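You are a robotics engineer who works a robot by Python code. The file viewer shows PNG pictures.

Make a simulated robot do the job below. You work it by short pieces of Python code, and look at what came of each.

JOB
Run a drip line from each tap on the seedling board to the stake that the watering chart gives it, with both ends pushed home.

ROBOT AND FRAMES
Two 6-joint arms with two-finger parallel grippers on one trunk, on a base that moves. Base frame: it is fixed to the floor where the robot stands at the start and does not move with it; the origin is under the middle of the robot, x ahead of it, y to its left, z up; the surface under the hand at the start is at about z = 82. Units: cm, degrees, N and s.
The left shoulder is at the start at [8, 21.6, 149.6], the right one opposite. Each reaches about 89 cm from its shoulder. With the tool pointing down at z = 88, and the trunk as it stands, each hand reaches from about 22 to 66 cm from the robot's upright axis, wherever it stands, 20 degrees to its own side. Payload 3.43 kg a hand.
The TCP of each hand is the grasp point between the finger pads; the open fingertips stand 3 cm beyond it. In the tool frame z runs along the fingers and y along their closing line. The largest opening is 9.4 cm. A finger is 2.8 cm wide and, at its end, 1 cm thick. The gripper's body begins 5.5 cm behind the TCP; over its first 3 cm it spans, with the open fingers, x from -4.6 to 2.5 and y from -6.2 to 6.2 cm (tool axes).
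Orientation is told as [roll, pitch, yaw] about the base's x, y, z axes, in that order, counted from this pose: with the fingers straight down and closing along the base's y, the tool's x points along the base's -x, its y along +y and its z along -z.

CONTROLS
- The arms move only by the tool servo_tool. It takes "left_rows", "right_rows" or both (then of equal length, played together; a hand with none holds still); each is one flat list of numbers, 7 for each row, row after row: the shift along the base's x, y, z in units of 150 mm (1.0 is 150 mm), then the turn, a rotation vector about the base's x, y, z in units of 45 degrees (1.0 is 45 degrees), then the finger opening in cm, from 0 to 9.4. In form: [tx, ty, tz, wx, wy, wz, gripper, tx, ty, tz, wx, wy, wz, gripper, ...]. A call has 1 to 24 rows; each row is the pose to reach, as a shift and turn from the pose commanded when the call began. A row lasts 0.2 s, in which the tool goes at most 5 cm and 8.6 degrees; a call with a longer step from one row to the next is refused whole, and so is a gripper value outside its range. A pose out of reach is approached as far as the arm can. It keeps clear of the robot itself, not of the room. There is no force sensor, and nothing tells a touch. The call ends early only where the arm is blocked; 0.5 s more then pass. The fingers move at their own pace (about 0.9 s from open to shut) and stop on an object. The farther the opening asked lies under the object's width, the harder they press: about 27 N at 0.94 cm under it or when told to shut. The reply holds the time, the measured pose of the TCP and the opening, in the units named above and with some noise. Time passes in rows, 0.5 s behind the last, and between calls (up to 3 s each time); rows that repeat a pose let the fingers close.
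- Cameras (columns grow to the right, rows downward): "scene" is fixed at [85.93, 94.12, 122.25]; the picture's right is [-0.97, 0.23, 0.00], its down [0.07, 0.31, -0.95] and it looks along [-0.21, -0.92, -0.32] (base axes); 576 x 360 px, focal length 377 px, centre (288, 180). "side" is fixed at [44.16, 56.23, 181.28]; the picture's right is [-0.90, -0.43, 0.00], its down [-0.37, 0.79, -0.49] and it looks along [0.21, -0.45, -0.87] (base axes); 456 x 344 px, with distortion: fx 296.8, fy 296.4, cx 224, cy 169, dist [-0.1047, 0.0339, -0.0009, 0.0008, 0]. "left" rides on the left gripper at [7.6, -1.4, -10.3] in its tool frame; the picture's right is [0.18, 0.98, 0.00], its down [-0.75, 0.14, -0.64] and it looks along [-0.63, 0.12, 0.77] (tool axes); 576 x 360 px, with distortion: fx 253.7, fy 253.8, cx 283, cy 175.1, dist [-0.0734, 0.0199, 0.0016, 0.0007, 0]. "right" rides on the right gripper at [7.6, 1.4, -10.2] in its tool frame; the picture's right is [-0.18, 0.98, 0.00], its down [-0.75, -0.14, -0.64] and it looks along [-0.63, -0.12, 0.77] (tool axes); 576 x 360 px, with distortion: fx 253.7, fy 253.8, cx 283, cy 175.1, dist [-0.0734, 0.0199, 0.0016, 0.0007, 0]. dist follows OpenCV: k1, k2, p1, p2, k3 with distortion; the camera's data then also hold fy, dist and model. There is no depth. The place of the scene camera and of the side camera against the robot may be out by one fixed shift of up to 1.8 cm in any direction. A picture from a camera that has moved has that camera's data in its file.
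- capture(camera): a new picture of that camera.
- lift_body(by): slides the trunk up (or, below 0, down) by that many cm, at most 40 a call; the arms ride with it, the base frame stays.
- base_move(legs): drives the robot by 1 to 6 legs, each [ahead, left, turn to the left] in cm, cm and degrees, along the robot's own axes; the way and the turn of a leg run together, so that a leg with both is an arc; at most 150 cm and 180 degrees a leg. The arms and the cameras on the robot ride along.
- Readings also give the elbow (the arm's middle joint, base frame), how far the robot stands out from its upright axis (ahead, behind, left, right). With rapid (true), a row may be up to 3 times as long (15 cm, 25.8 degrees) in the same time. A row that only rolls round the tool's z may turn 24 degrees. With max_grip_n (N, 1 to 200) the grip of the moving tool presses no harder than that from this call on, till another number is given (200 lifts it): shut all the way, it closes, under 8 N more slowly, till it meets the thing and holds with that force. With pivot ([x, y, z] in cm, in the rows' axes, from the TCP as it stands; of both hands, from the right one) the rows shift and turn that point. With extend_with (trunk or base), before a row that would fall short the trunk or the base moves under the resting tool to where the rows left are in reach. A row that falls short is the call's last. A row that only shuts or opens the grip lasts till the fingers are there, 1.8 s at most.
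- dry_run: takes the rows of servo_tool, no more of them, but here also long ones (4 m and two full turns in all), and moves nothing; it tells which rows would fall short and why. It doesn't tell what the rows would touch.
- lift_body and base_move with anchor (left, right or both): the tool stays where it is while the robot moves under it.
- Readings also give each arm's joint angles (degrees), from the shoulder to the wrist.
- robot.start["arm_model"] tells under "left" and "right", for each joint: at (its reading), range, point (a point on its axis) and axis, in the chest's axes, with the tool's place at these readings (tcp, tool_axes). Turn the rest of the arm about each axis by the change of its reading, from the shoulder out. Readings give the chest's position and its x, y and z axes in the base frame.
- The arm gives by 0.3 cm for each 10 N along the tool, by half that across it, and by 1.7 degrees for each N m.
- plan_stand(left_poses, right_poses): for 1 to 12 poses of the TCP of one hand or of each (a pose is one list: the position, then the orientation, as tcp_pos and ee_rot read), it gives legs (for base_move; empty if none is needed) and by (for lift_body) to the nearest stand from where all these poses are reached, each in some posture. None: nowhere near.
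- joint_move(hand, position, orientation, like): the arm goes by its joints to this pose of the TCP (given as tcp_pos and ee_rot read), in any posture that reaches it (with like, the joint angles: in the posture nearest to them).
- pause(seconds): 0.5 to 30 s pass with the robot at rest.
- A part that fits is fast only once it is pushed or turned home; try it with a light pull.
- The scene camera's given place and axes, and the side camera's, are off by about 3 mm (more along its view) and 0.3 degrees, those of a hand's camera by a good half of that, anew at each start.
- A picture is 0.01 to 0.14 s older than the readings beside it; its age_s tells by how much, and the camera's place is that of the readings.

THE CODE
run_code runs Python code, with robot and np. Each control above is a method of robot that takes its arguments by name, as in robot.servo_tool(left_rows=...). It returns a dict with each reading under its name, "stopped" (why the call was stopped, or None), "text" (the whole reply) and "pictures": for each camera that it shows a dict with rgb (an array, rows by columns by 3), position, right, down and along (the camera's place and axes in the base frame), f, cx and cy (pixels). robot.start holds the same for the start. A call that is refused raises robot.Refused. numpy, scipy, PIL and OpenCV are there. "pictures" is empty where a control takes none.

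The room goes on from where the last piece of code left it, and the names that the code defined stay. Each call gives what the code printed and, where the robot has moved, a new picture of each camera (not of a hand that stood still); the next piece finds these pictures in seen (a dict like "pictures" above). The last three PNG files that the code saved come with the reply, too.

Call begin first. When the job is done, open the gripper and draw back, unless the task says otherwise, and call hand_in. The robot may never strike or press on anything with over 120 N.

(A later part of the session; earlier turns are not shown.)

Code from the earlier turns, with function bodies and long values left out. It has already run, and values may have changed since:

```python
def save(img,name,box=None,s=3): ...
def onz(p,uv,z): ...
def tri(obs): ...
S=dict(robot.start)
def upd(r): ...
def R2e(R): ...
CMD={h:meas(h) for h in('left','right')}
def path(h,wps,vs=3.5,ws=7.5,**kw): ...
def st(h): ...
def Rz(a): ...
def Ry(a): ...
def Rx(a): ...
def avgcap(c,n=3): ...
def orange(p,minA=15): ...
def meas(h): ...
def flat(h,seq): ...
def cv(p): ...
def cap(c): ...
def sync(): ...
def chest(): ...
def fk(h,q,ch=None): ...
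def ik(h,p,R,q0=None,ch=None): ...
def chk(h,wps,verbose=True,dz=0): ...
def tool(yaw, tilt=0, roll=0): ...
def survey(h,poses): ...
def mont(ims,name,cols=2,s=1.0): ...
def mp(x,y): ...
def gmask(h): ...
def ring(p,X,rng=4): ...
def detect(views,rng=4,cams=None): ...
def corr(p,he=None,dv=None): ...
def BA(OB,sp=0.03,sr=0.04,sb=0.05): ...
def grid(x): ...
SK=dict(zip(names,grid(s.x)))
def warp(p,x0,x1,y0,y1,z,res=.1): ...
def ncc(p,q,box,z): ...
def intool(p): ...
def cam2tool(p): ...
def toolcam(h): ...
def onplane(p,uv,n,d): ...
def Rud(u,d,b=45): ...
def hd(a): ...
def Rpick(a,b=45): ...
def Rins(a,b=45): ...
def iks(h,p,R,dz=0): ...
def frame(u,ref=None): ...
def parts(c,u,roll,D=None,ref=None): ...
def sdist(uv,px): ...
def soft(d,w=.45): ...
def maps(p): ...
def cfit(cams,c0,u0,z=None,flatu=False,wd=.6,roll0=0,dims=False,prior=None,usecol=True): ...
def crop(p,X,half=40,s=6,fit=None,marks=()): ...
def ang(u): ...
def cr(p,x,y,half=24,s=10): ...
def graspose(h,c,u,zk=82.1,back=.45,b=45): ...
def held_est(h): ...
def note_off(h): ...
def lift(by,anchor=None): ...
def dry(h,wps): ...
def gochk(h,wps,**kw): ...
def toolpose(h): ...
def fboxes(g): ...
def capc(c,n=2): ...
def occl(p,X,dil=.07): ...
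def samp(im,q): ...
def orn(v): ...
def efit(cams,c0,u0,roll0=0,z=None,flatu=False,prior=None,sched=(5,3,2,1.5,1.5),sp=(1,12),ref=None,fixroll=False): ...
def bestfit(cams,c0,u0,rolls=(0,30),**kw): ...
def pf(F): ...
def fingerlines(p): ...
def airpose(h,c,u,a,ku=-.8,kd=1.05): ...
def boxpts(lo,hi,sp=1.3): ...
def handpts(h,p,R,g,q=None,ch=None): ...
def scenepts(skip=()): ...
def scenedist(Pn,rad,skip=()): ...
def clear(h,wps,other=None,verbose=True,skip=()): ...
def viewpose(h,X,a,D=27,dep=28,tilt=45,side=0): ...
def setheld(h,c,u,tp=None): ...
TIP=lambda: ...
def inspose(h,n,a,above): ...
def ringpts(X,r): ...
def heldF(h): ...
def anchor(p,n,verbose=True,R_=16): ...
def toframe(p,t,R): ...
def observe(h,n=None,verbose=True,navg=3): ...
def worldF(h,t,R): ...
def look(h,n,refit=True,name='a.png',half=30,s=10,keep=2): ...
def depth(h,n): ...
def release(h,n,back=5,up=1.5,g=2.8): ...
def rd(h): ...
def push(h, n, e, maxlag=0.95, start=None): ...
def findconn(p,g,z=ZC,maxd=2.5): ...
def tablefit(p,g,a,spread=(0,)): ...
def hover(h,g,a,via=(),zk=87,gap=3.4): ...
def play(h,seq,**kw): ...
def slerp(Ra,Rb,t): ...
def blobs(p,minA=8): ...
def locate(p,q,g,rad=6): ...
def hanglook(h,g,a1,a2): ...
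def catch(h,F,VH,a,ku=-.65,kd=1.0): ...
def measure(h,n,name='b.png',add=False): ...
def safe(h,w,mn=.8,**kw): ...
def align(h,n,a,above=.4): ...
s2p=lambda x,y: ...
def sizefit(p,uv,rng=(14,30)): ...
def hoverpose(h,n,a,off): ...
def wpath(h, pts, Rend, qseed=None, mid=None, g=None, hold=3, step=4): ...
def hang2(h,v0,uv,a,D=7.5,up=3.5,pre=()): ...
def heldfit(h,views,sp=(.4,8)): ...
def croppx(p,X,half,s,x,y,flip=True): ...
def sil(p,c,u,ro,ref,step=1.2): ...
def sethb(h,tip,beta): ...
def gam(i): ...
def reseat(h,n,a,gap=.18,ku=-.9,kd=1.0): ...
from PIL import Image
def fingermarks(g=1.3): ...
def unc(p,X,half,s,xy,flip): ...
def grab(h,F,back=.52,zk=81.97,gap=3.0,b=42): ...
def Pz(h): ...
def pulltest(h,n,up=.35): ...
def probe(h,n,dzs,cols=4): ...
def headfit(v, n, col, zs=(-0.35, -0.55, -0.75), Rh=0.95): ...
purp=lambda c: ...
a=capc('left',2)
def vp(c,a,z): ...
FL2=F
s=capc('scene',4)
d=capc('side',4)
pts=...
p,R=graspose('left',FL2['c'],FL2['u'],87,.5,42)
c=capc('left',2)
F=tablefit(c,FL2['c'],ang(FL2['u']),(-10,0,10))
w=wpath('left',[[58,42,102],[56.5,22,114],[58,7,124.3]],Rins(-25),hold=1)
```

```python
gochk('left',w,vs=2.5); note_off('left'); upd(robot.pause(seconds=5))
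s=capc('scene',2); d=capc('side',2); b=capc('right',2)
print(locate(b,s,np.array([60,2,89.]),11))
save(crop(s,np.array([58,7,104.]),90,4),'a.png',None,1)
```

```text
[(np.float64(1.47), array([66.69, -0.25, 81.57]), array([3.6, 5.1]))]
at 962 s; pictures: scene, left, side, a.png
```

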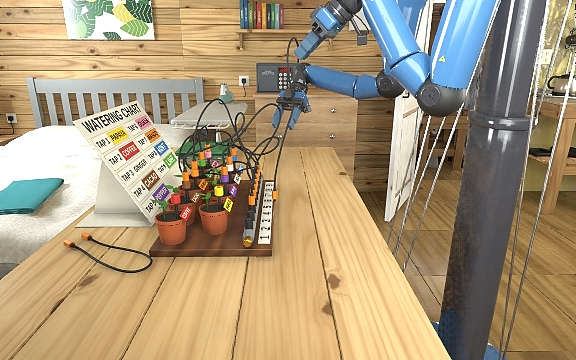

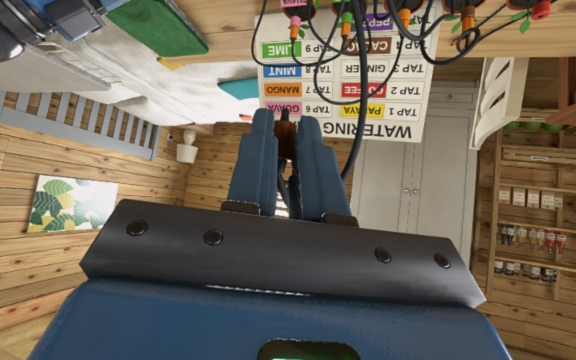

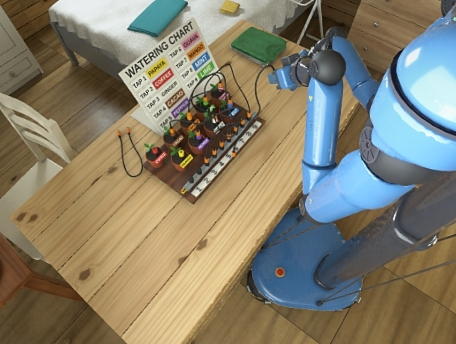

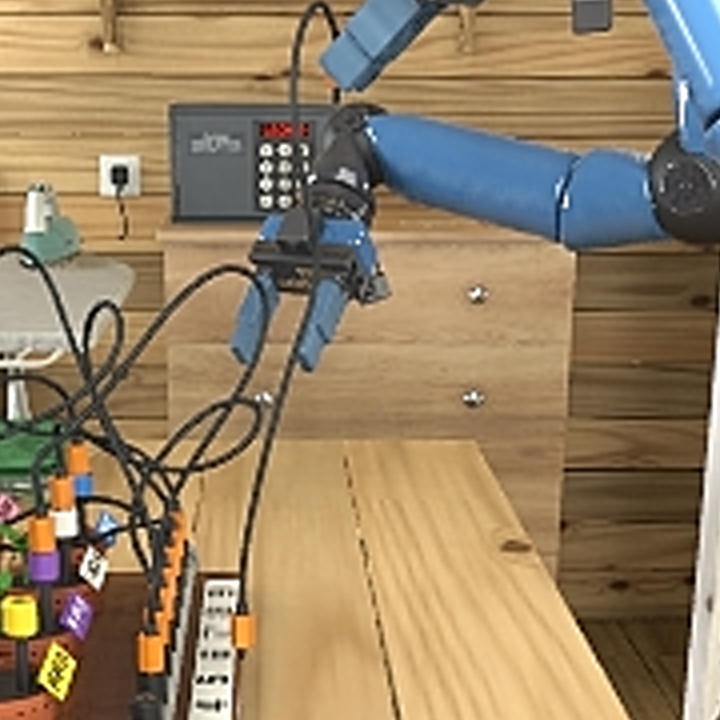

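```python
print(tri([(s,np.array([275.2,195.5])),(d,np.array([250,122.]))]))
Image.fromarray(np.uint8(b['rgb'][::-1,::-1])).resize((1152,720),Image.LANCZOS).save('b.png')
for P,a_ in(([57,3,127],-35),([57,2,128],-45),([56,0,128],-45),([58,0,129],-50),([57,3,128],-55)):
    w=[(P,Rins(a_),None,1)]; print(P,a_); chk('left',w); print(dry('left',w)['text'][:160])
```

```text
(array([68.9 , -4.49, 80.93]), [array([-8.1, -4.4]), array([4.1, 5.6])])
[57, 3, 127] -35
chk left n 2 worst margin 6.8 (0, array([ -50.,   10.,    0.,  140.,  -11., -106.,    8.])) end q [ -50.   10.    0.  140.  -11. -106.    8.] elbow z 115.8 jump 6
every row is in reach
[57, 2, 128] -45
chk left n 3 worst margin 5.9 (0, array([ -47.,    7.,    0.,  141.,   -9., -104.,    7.])) end q [ -47.   12.    0.  140.   -1. -107.    1.] elbow z 115.5 jump 8
every row is in reach
[56, 0, 128] -45
chk left n 3 worst margin 6.6 (0, array([ -50.,    8.,    0.,  140.,  -10., -104.,    8.])) end q [ -51.   13.    0.  139.   -4. -106.    3.] elbow z 115.5 jump 6
every row is in reach
[58, 0, 129] -50
chk left n 4 worst margin 6.6 (0, array([ -47.,    7.,    0.,  140.,  -10., -103.,    8.])) end q [ -45.   16.    0.  137.    3. -108.   -2.] elbow z 115.5 jump 7
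every row is in reach
[57, 3, 128] -55
chk left n 4 worst margin 5.0 (0, array([ -46.,    6.,    0.,  142.,   -8., -103.,    6.])) end q [ -40.   11.    0.  141.   11. -108.   -7.] elbow z 115.2 jump 9
every row is in reach
at 966 s; pictures: scene, side, b.png
```

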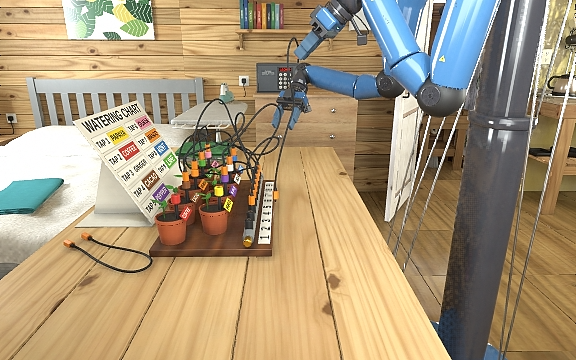

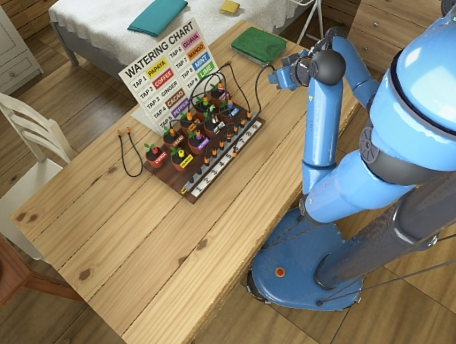

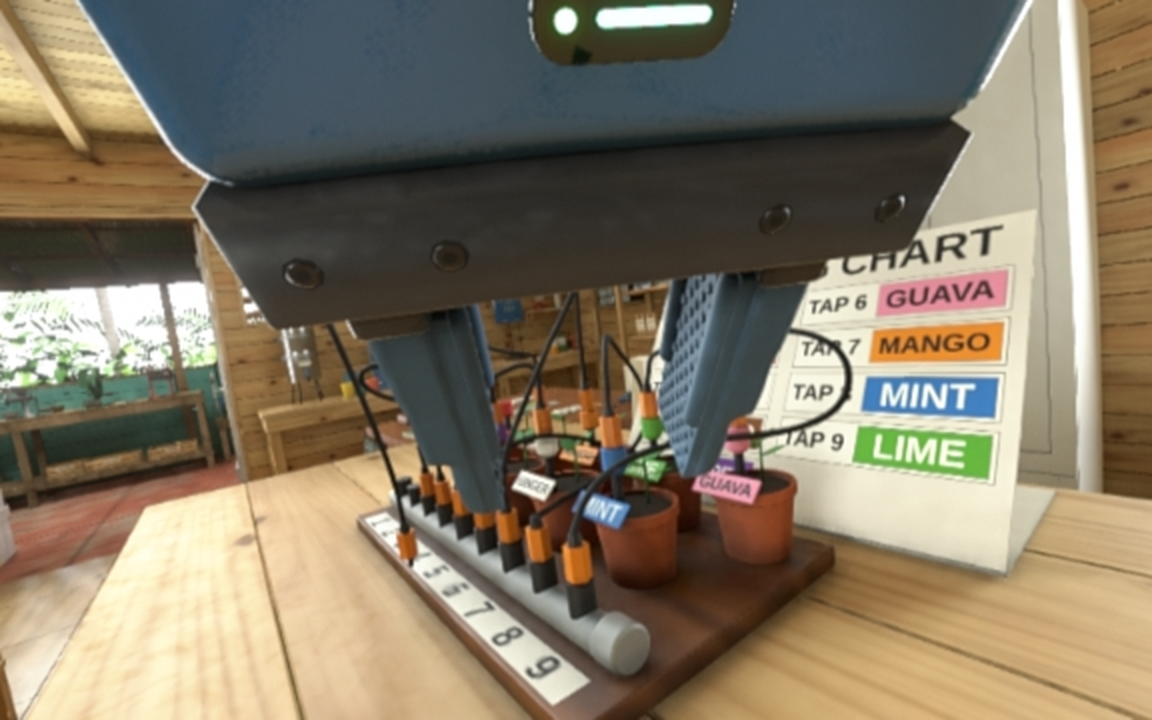

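```python
safe('left',[([57,6,128],Rins(-28),None),([55.5,-1,128],Rins(-45),None,1)],vs=1); upd(robot.pause(seconds=6))
s=capc('scene',2); d=capc('side',2); b=capc('right',2)
print(locate(b,s,np.array([61,3,90.]),11))
save(crop(s,np.array([58,7,104.]),90,4),'a.png',None,1)
Image.fromarray(np.uint8(b['rgb'][::-1,::-1])).resize((1152,720),Image.LANCZOS).save('b.png')
```

```text
clear left 6 {'sock': (32.5, 0), 'table': (31.3, 2), 'board': (39.8, 4), 'chart': (52.2, 0), 'hand': (14.2, 4)}
[(np.float64(0.28), array([65.66,  3.12, 90.55]), array([3. , 4.5]))]
at 980 s; pictures: scene, left, side, a.png, b.png
```

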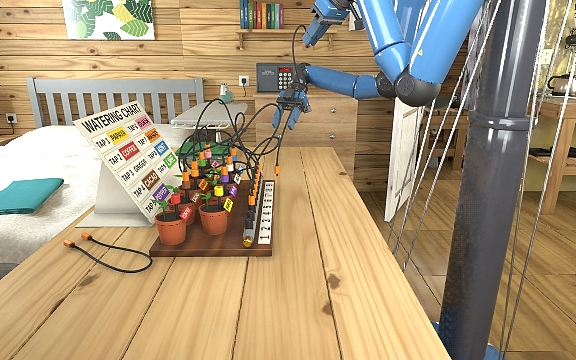

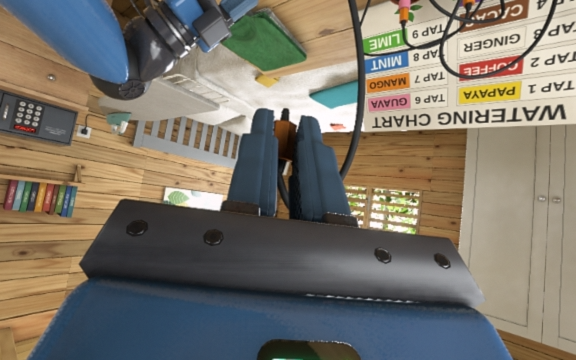

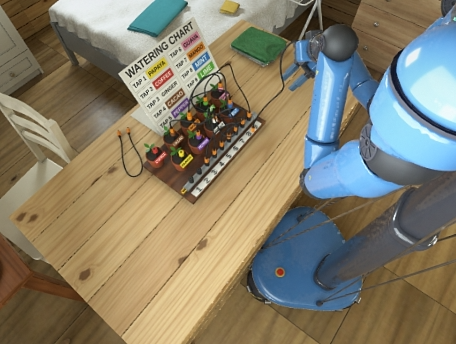

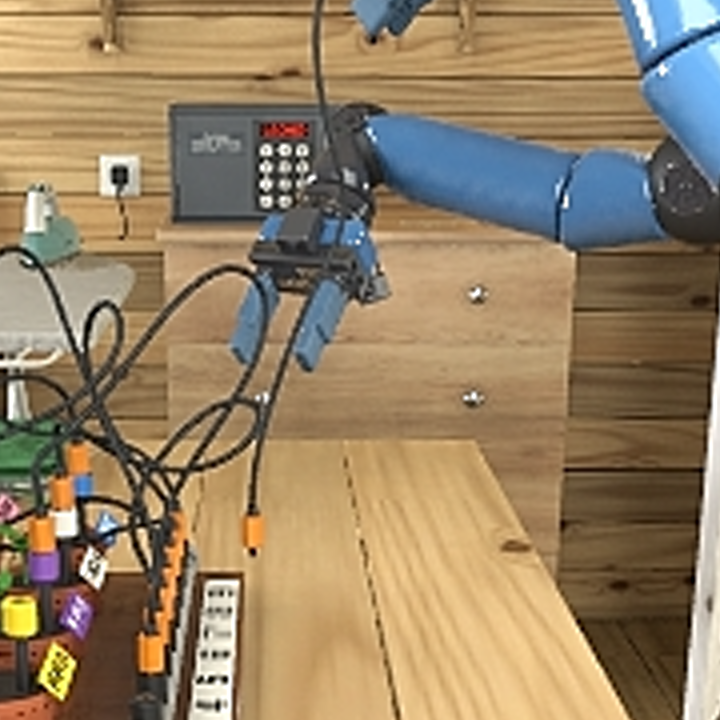

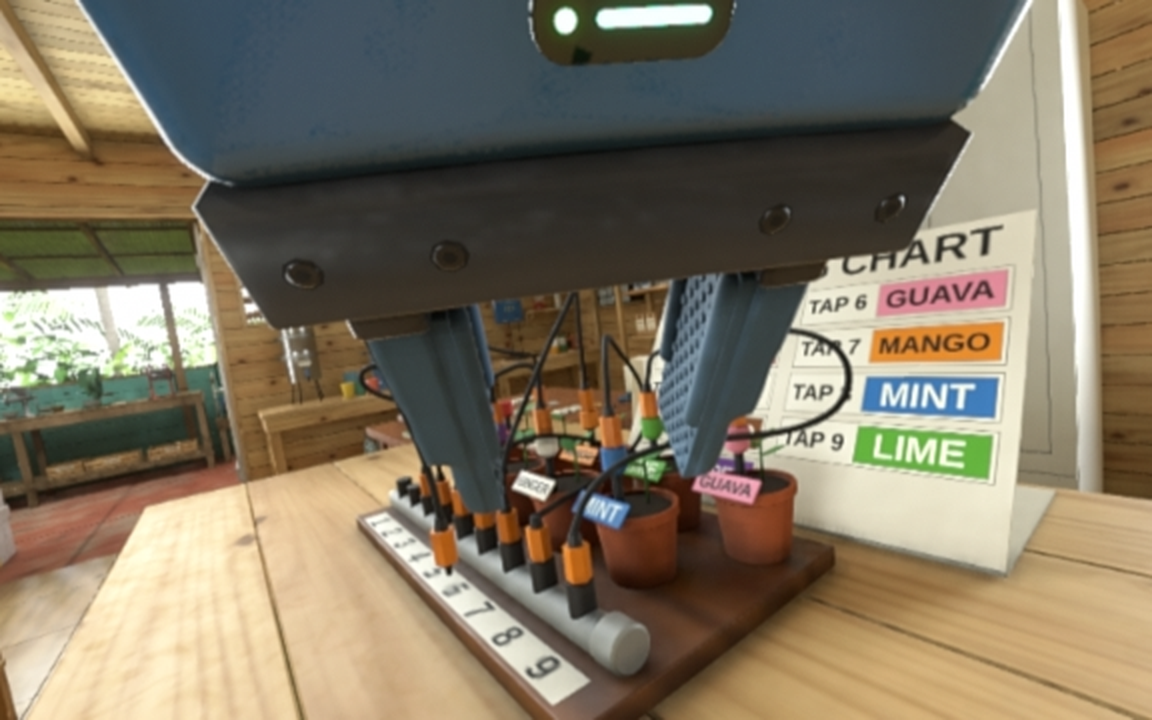

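```python
F,VH=hanglook('right',np.array([65.7,3.1,90.5]),60,54)
```

```text
[(np.float64(0.02), array([65.71,  3.08, 90.53]), array([3.1, 4.2]))]
clear right 11 {'sock': (5.1, 7), 'table': (8.5, 7), 'board': (6.8, 7), 'chart': (29.3, 7), 'hand': (14.3, 0)}
c [65.77  3.32 90.67] u [ 0.   -0.01 -1.  ] az -72.5 roll 9 rms 0.4 n [55, 93, 22] sd [0.02 0.03 0.01 0.76 0.97 2.56]
at 986 s; pictures: scene, right, side, a.png
```

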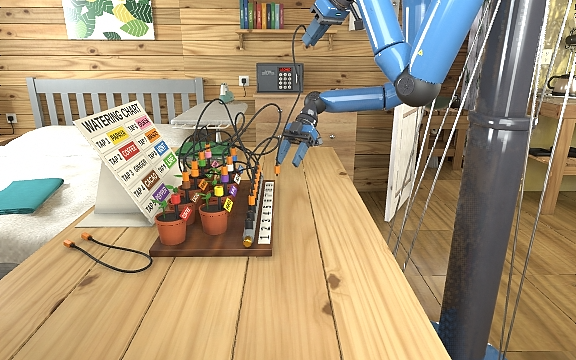

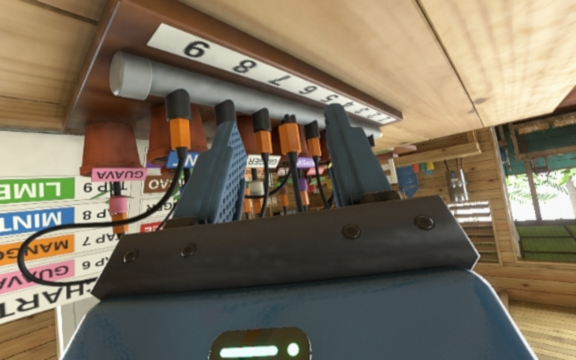

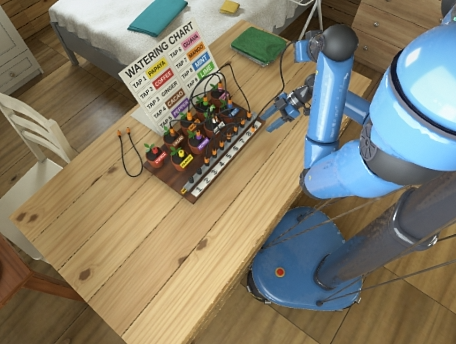

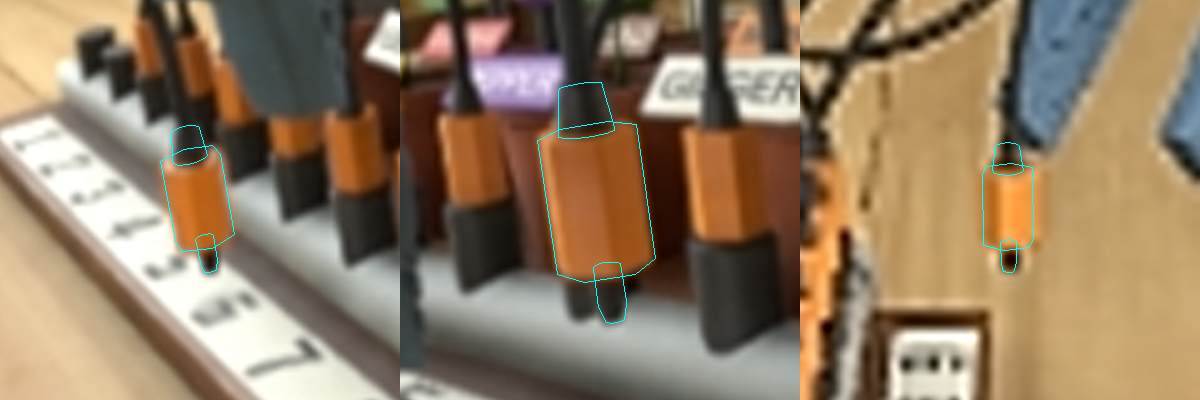

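```python
catch('right',F,VH,54,ku=-.72)
```

```text
clear right 7 {'sock': (2.7, 3), 'table': (7.5, 3), 'board': (5.7, 2), 'chart': (26.8, 3), 'hand': (14.3, 3)}
c [65.72  3.18 90.67] u [-0.01 -0.02 -1.  ] az -120.6 roll 25 rms 0.58 n [57, 94, 122, 18] sd [0.02 0.02 0.01 0.63 0.76 1.18]
gap 1.46 (array([-0.18, -0.  ,  2.8 ]), array([ 0.71, -0.  ,  0.71]))
at 996 s; pictures: scene, right, side, a.png
```

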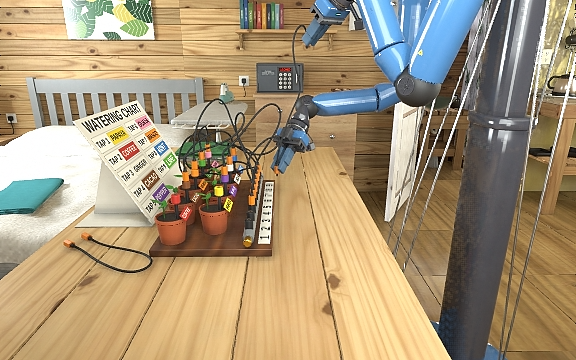

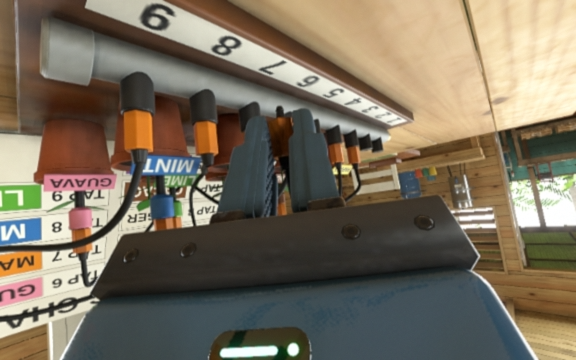

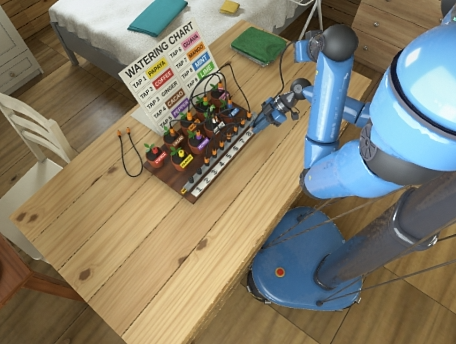

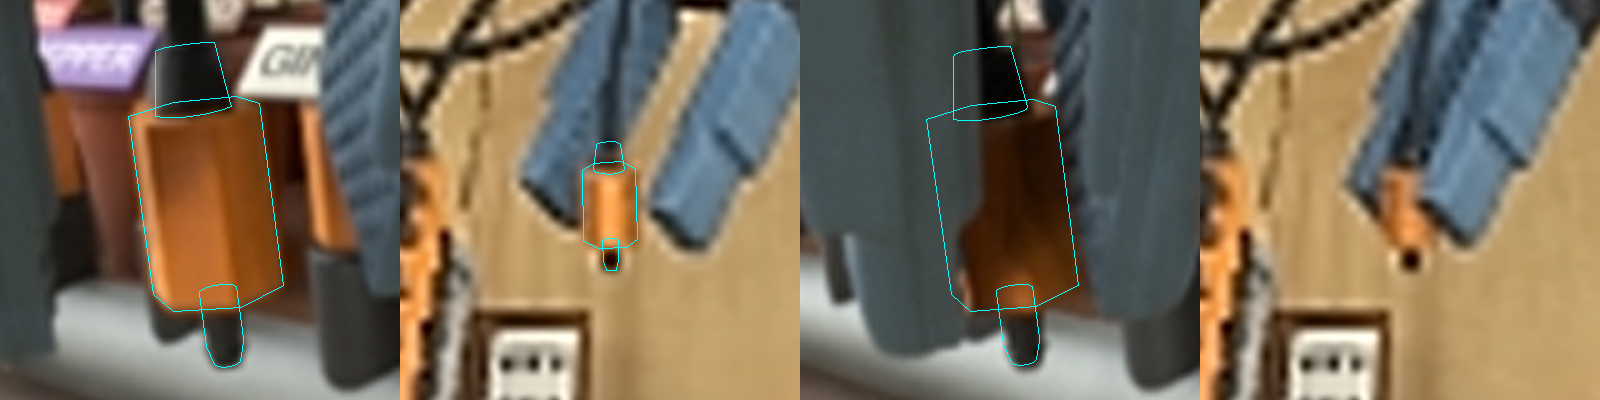

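```python
pv,Rv=viewpose('left',SK['T2']+[0,0,1],-70,28,26); ph,Rh=hoverpose('right','T2',52,[-8,0,1.8]); print(pv,ph)
safe('right',[([59,5,95],Rins(56),None,0)])
safe('left',[([55,8,123],Rins(-40),None),([55,20,115],Rins(-42),None,0)])
safe('right',[([58,15,94],Rins(52),None,0)])
safe('left',[([58,37,105],Rins(-58),None,0)])
safe('right',[([58,25,94],Rins(52),None,0)])
safe('left',[(pv,Rv,None,0)])
safe('right',[(ph,Rh,None,3)],vs=2)
F=measure('right','T2'); print(Pz('right'))
```

```text
[69.21 40.64 99.34] [62.84 26.64 93.75]
clear right 3 {'sock': (5.7, 0), 'table': (8.4, 0), 'board': (6.7, 0), 'chart': (29.6, 0), 'hand': (11.4, 2)}
clear left 11 {'sock': (25.9, 10), 'table': (30.2, 10), 'board': (29.9, 10), 'chart': (47.6, 10), 'hand': (10.9, 1)}
chk left n 6 worst margin -0.3 (3, array([-35., -12.,   0., 147.,   4., -91.,  -4.])) end q [-12. -23.   0. 145.  21. -81. -26.] elbow z 114.5 jump 12
left hand would fall short: row 3, 4, 5 (row 3: joint 3 at its end (1 is at the shoulder); short by 3.7 cm and 1.0 degrees; another posture of the arm reaches the last pose; with extend_with the robot looks for a place from which the rows are in reach)
Traceback (most recent call last):
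  File "code212", line 3, in <module>
    safe('left',[([55,8,123],Rins(-40),None),([55,20,115],Rins(-42),None,0)])
    ~~~~^^^^^^^^^^^^^^^^^^^^^^^^^^^^^^^^^^^^^^^^^^^^^^^^^^^^^^^^^^^^^^^^^^^^^
  File "code55", line 16, in safe
    gochk(h,w,**kw); note_off(h)
    ~~~~~^^^^^^^^^^
  File "code30", line 5, in gochk
    chk(h,wps); print(r['text']); raise RuntimeError('path not ok')
                                  ^^^^^^^^^^^^^^^^^^^^^^^^^^^^^^^^^
RuntimeError: path not ok
at 1001 s; pictures: scene, right, side
```

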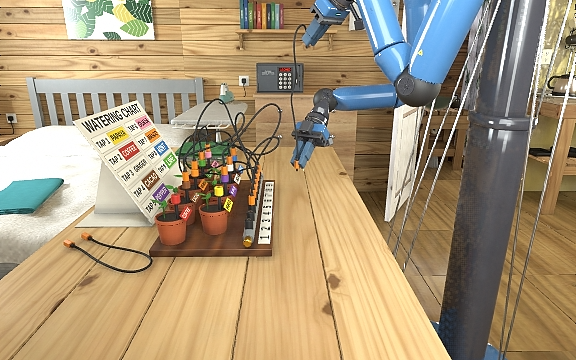

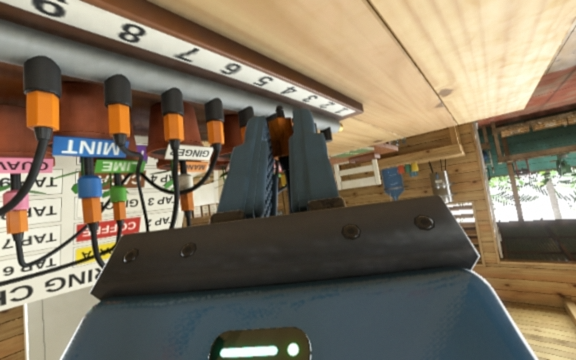

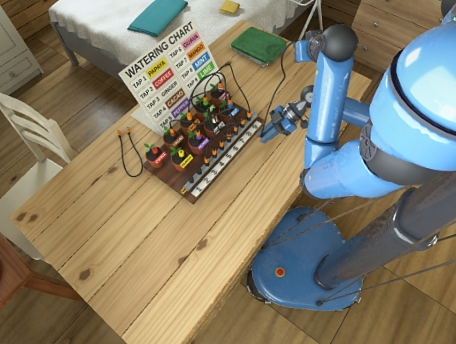

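```python
safe('left',[([57.5,8,122],Rins(-48),None),([58.5,20,113],Rins(-55),None,0)])
safe('right',[([58,13,94],Rins(52),None,0)])
safe('left',[([59,37,104],Rins(-62),None,0)])
safe('right',[([58,25,94],Rins(52),None,0)])
safe('left',[(pv,Rv,None,0)])
safe('right',[(ph,Rh,None,3)],vs=2)
F=measure('right','T2'); print(Pz('right'))
```

```text
clear left 12 {'sock': (22.2, 11), 'table': (28.2, 11), 'board': (27.0, 11), 'chart': (43.5, 11), 'hand': (10.8, 1)}
clear right 4 {'sock': (10.0, 1), 'table': (9.1, 3), 'board': (9.6, 3), 'chart': (34.0, 0), 'hand': (9.6, 3)}
clear left 8 {'sock': (17.4, 7), 'table': (19.2, 7), 'board': (18.2, 7), 'chart': (40.0, 7), 'hand': (9.9, 0)}
clear right 5 {'sock': (10.4, 1), 'table': (9.1, 4), 'board': (9.6, 4), 'chart': (34.3, 0), 'hand': (8.1, 4)}
clear left 5 {'sock': (10.5, 4), 'table': (14.6, 4), 'board': (12.8, 4), 'chart': (31.3, 4), 'hand': (9.7, 0)}
clear right 6 {'sock': (6.8, 2), 'table': (8.8, 2), 'board': (7.2, 2), 'chart': (30.0, 2), 'hand': (10.6, 2)}
anchor right [0. 0. 0.] []
anchor left [-0.09  0.01 -0.1 ] [('T1', np.float64(0.87), [-0.3, 0.0]), ('T2', np.float64(0.78), [0.0, -0.2])]
held right c [-0.18 -0.04  2.67] beta 43.5 uy 0.1 tip [ 1.21 -0.04  4.12] roll 51 rms 0.32 [47, 63] [0.01 0.01 0.01 0.22 0.59 3.79]
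3.0
at 1014 s; pictures: scene, right, left, side, b.png
```

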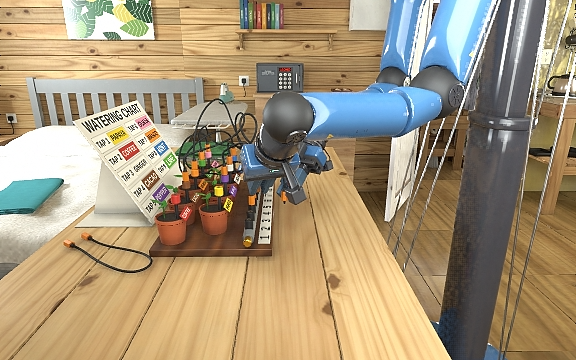

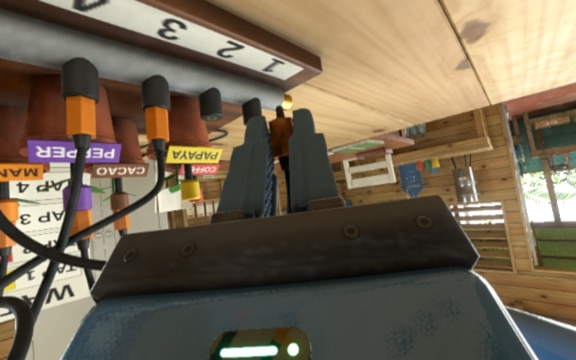

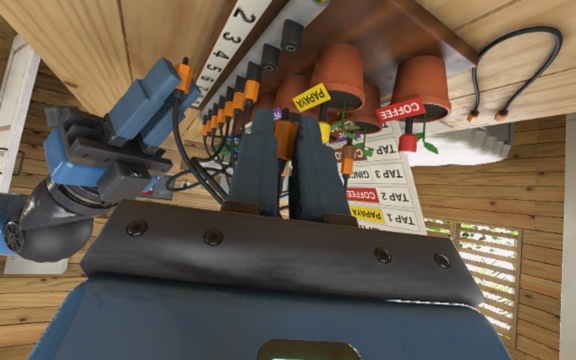

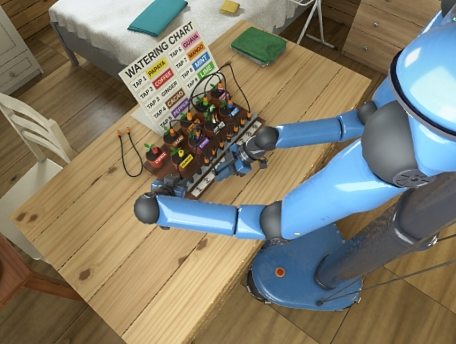

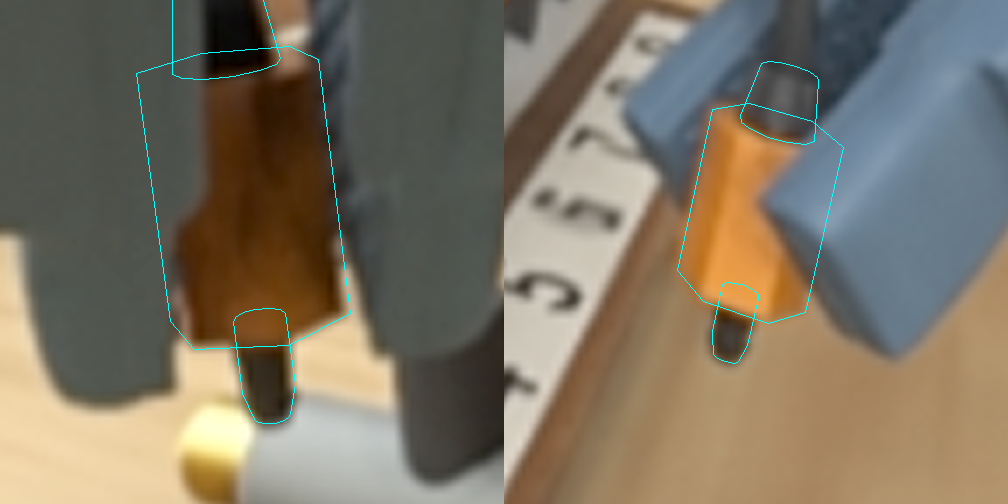

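```python
ph,Rh=hoverpose('right','T2',16,[-5,-.5,1.5]); safe('right',[(ph,Rh,None,0)],vs=2)
e,W,ab=align('right','T2',16)
```

```text
clear right 6 {'sock': (4.1, 5), 'table': (8.4, 5), 'board': (6.7, 5), 'chart': (27.4, 5), 'hand': (6.7, 5)}
clear right 7 {'sock': (1.4, 3), 'table': (7.3, 3), 'board': (5.5, 3), 'chart': (22.5, 3), 'hand': (3.7, 3)}
held right c [-0.16 -0.04  2.68] beta 43.4 uy 0.0 tip [ 1.22 -0.04  4.14] roll 52 rms 0.41 [41, 20, 54] [0.01 0.01 0.01 0.25 0.62 4.72]
tip-socket [0.02 0.06 0.34] axis [ 0.3 -0.3] tool-cmd [ 0.01  0.07 -0.05] anch 1 1
at 1022 s; pictures: scene, right, side, a.png
```

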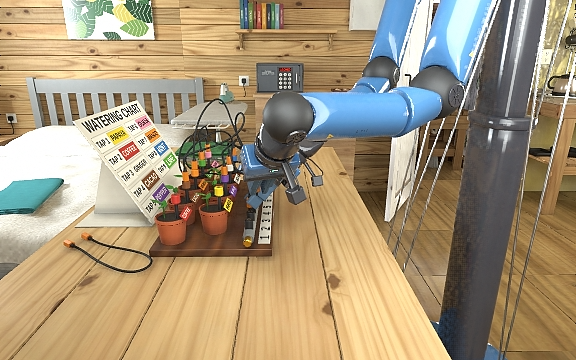

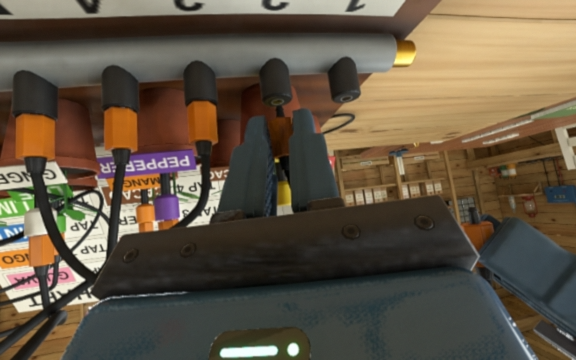

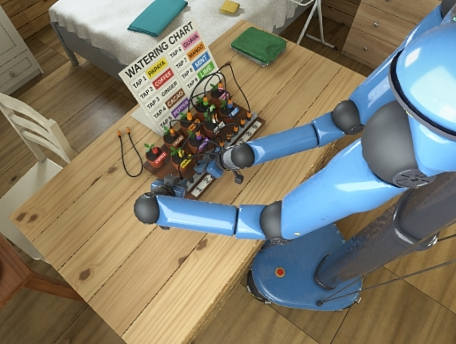

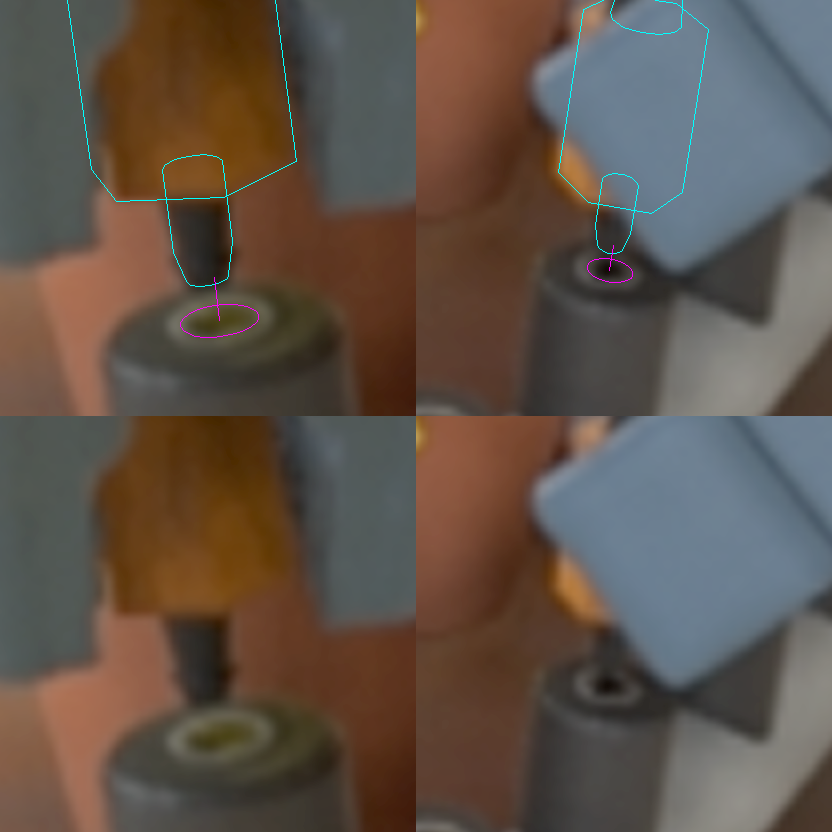

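```python
print(push('right','T2',np.array([.055,.065,.34])))
```

```text
cmd depth 0.55 real 0.34 lag [-0.01  0.01  0.21] gap 1.46
cmd depth 1.15 real 0.65 lag [0.02 0.01 0.5 ] gap 1.46
cmd depth 1.45 real 1.00 lag [0.02 0.01 0.45] gap 1.46
cmd depth 1.60 real 0.96 lag [0.02 0.   0.64] gap 1.46
cmd depth 0.76 real 0.98 lag [ 0.08  0.05 -0.22] gap 1.45
cmd depth 0.96 real 0.98 lag [ 0.09  0.05 -0.02] gap 1.45
True
at 1033 s; pictures: scene, right, side, b.png
```

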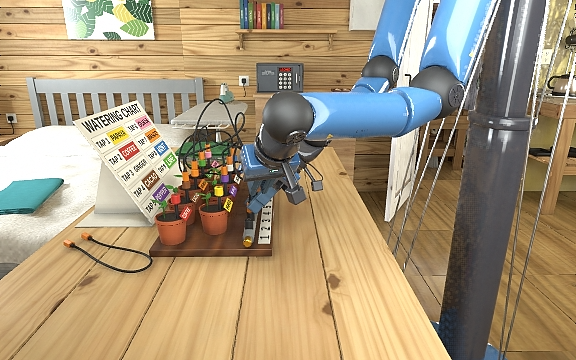

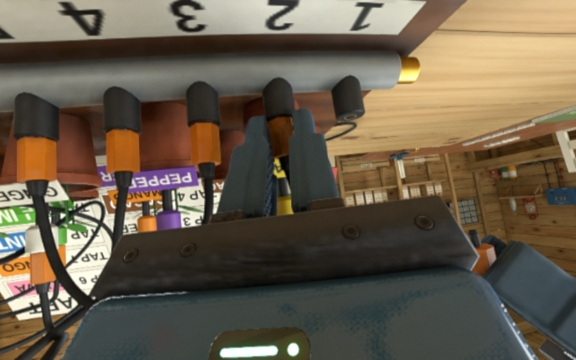

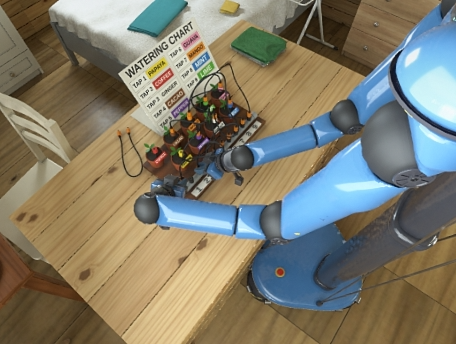

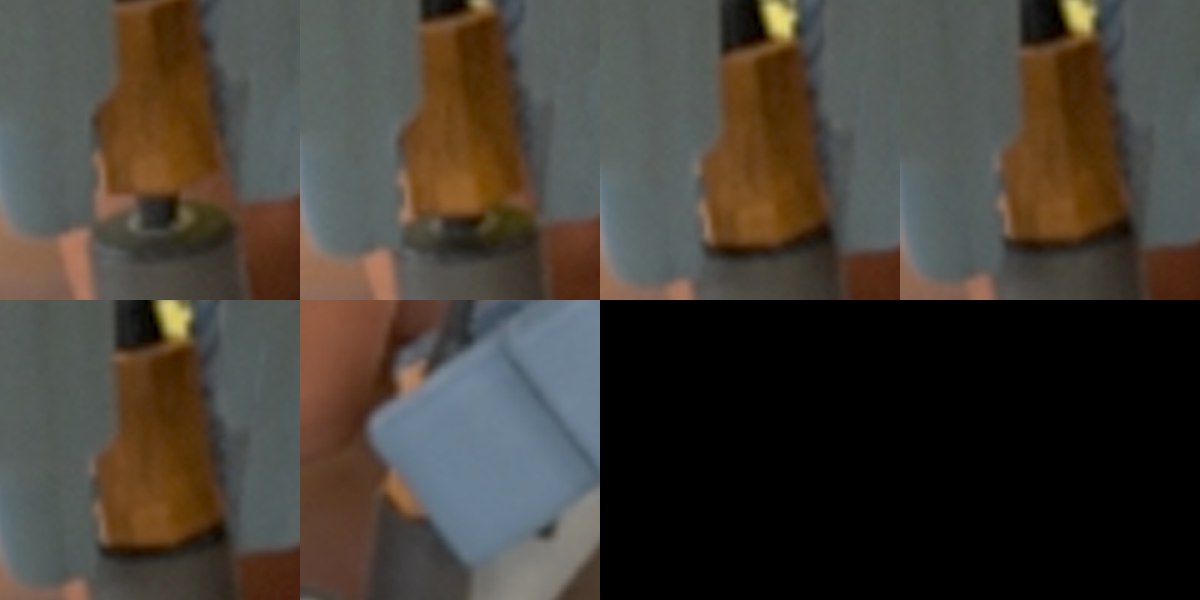

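```python
release('right','T2',5,.8,2.4)
p,R=CMD['right']; safe('right',[(p+[-8,-1,.5],Rins(20),1.5,2)],vs=2)
a=capc('left',2); b=capc('right',2); s=capc('scene',2)
Image.fromarray(np.uint8(gam(a['rgb'])[::-1,::-1])).resize((1152,720),Image.LANCZOS).save('a.png')
for dz in(-8,-12):
    for a_ in(-72,-60,-50):
        p,R=inspose('left','red',a_,-1); print(dz,a_,iks('left',p,R,dz)[:1])
    for a_ in(5,15):
        p,R=viewpose('right',SK['red']+[0,0,1],a_,31,28); print('  view',a_,p,iks('right',p,R,dz)[:1])
```

```text
clear right 6 {'sock': (4.8, 0), 'table': (7.0, 0), 'board': (5.4, 0), 'chart': (28.5, 0), 'hand': (9.1, 0)}
chk right n 4 worst margin 46.6 (1, array([-60.,  -0.,   0.,  83., -36., -51.,  56.])) end q [-60.  -0.   0.  83. -36. -51.  56.] elbow z 114.6 jump 7
right hand would fall short: row 2, 3, 4 (row 2: the arm would meet the robot's body; short by 3.3 cm and 2.0 degrees; no clear posture reaches the last pose from here; it does with the base 0.0 cm ahead and 10.0 to the left; it does with the tool turned by [-2.0, 15.0, 0.0] degrees about the base axes; with extend_with the robot looks for a place from which the rows are in reach)
Traceback (most recent call last):
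  File "code216", line 2, in <module>
    p,R=CMD['right']; safe('right',[(p+[-8,-1,.5],Rins(20),1.5,2)],vs=2)
                      ~~~~^^^^^^^^^^^^^^^^^^^^^^^^^^^^^^^^^^^^^^^^^^^^^^
  File "code55", line 16, in safe
    gochk(h,w,**kw); note_off(h)
    ~~~~~^^^^^^^^^^
  File "code30", line 5, in gochk
    chk(h,wps); print(r['text']); raise RuntimeError('path not ok')
                                  ^^^^^^^^^^^^^^^^^^^^^^^^^^^^^^^^^
RuntimeError: path not ok
at 1035 s; pictures: scene, right, side
```

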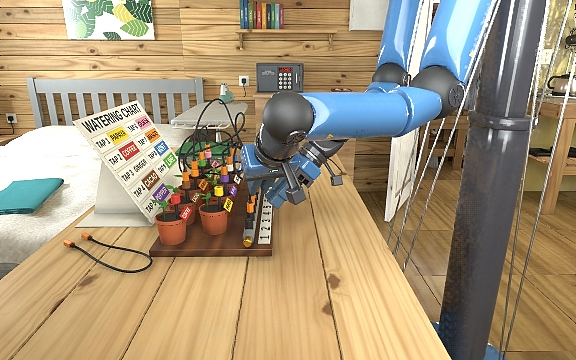

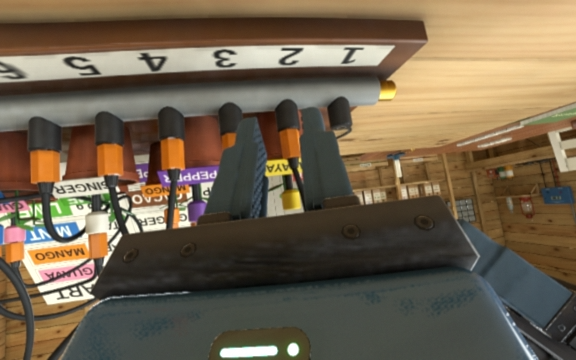

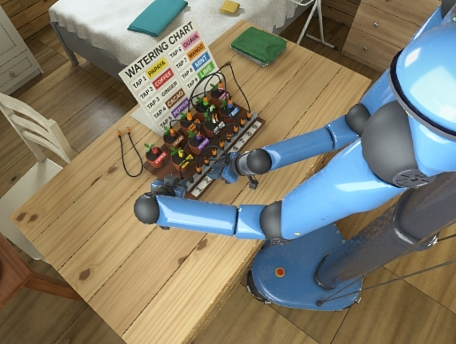

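```python
p,R=CMD['right']; print(p); safe('right',[([62,25.5,92.7],Rins(28),None),([58.5,23,93],Rins(44),1.5,2)],vs=2)
a=capc('left',2); b=capc('right',2); s=capc('scene',2)
Image.fromarray(np.uint8(gam(a['rgb'])[::-1,::-1])).resize((1152,720),Image.LANCZOS).save('a.png')
for dz in(-8,-12):
    for a_ in(-72,-60,-50):
        p,R=inspose('left','red',a_,-1); print(dz,a_,iks('left',p,R,dz)[:1])
    for a_ in(5,15):
        p,R=viewpose('right',SK['red']+[0,0,1],a_,31,28); print('  view',a_,p,iks('right',p,R,dz)[:1])
```

```text
[65.36 26.34 91.79]
clear right 7 {'sock': (4.3, 0), 'table': (7.3, 0), 'board': (5.6, 0), 'chart': (28.1, 0), 'hand': (9.5, 0)}
-8 -72 [([15.0, 41.0, 0.0, 47.0, 41.0, -86.0, -90.0], 29)]
-8 -60 [([15.0, 33.0, 0.0, 60.0, 40.0, -83.0, -76.0], 32)]
-8 -50 [([14.0, 28.0, 0.0, 69.0, 37.0, -78.0, -65.0], 37)]
  view 5 [ 72.97  30.89 108.18] [([-51.0, 28.0, 0.0, 87.0, -31.0, -82.0, 41.0], 33)]
  view 15 [ 73.66  28.39 108.18] [([-46.0, 23.0, 0.0, 95.0, -22.0, -78.0, 28.0], 37)]
-12 -72 [([15.0, 40.0, 0.0, 55.0, 41.0, -92.0, -84.0], 23)]
-12 -60 [([15.0, 33.0, 0.0, 67.0, 39.0, -88.0, -72.0], 27)]
-12 -50 [([14.0, 28.0, 0.0, 75.0, 36.0, -84.0, -61.0], 31)]
  view 5 [ 72.97  30.89 108.18] [([-51.0, 30.0, 0.0, 91.0, -31.0, -87.0, 38.0], 28)]
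  view 15 [ 73.66  28.39 108.18] [([-46.0, 26.0, 0.0, 98.0, -22.0, -84.0, 26.0], 31)]
at 1041 s; pictures: scene, right, side, a.png
```

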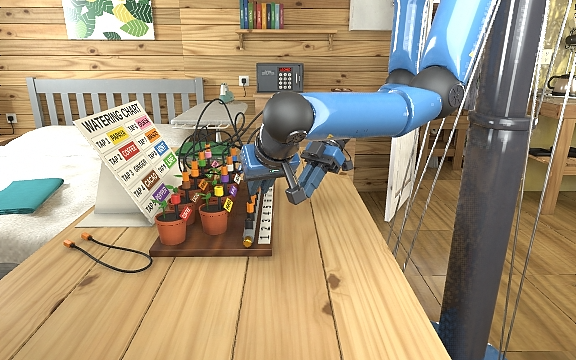

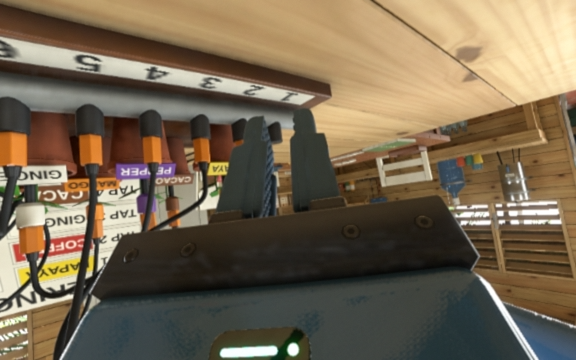

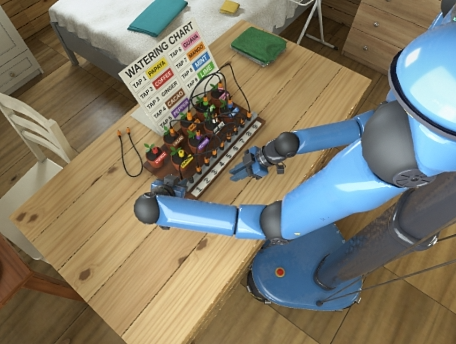

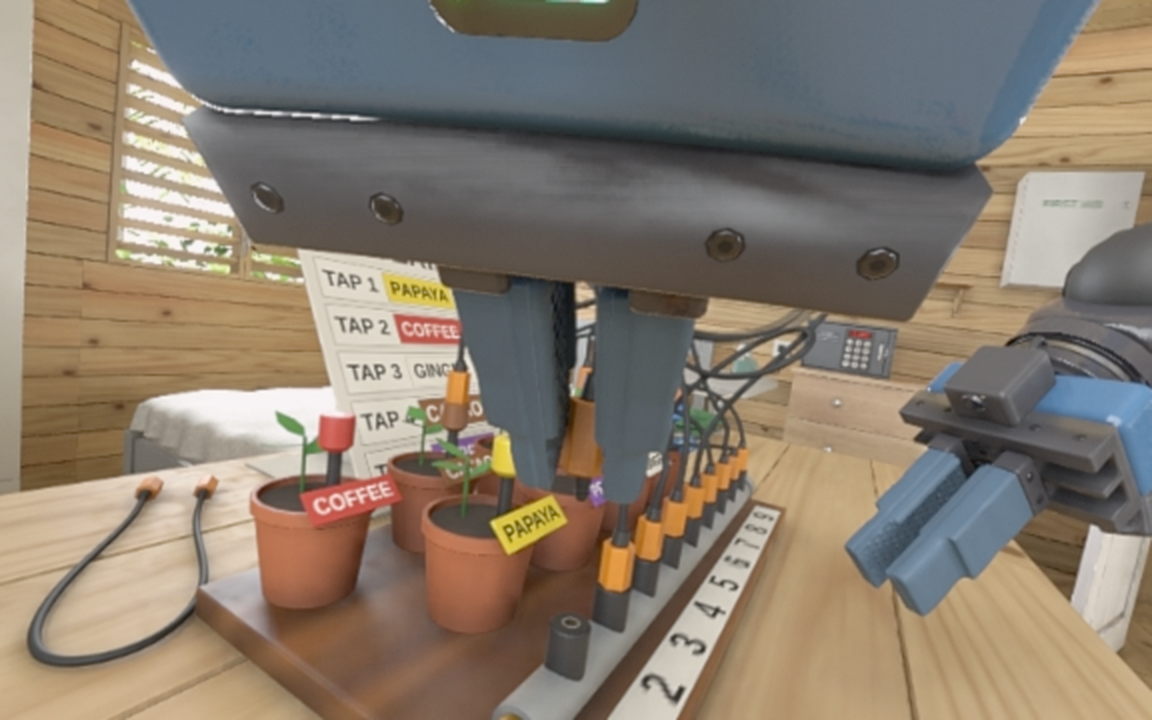

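```python
safe('right',[([57,18,103],Rins(42),None),([57,16,114],Rins(36),None,0)])
lift(-9,'both')
p,R=inspose('left','red',-62,2.5)
safe('left',[([76,43,102],R,None),(p+[0,1.5,2],R,None),(p,R,None,2)],vs=2.5)
a=capc('left',2); b=capc('right',2); s=capc('scene',2)
X=np.array([78,30,100.])
mont([gam(crop(a,X,140,2))[::-1,::-1],gam(crop(b,X,140,2))[::-1,::-1],crop(s,X,70,4)],'a.png',3)
```

```text
clear right 10 {'sock': (10.4, 0), 'table': (10.1, 0), 'board': (10.3, 0), 'chart': (34.3, 0), 'hand': (15.9, 0)}
chest z 142.14 {'left': array([-0.13,  0.09,  0.22]), 'right': array([-0.18,  0.01,  0.14])}
clear left 12 {'sock': (3.5, 9), 'table': (15.2, 0), 'board': (13.4, 0), 'chart': (17.5, 9), 'hand': (13.4, 9)}
at 1051 s; pictures: scene, right, left, side, a.png
```

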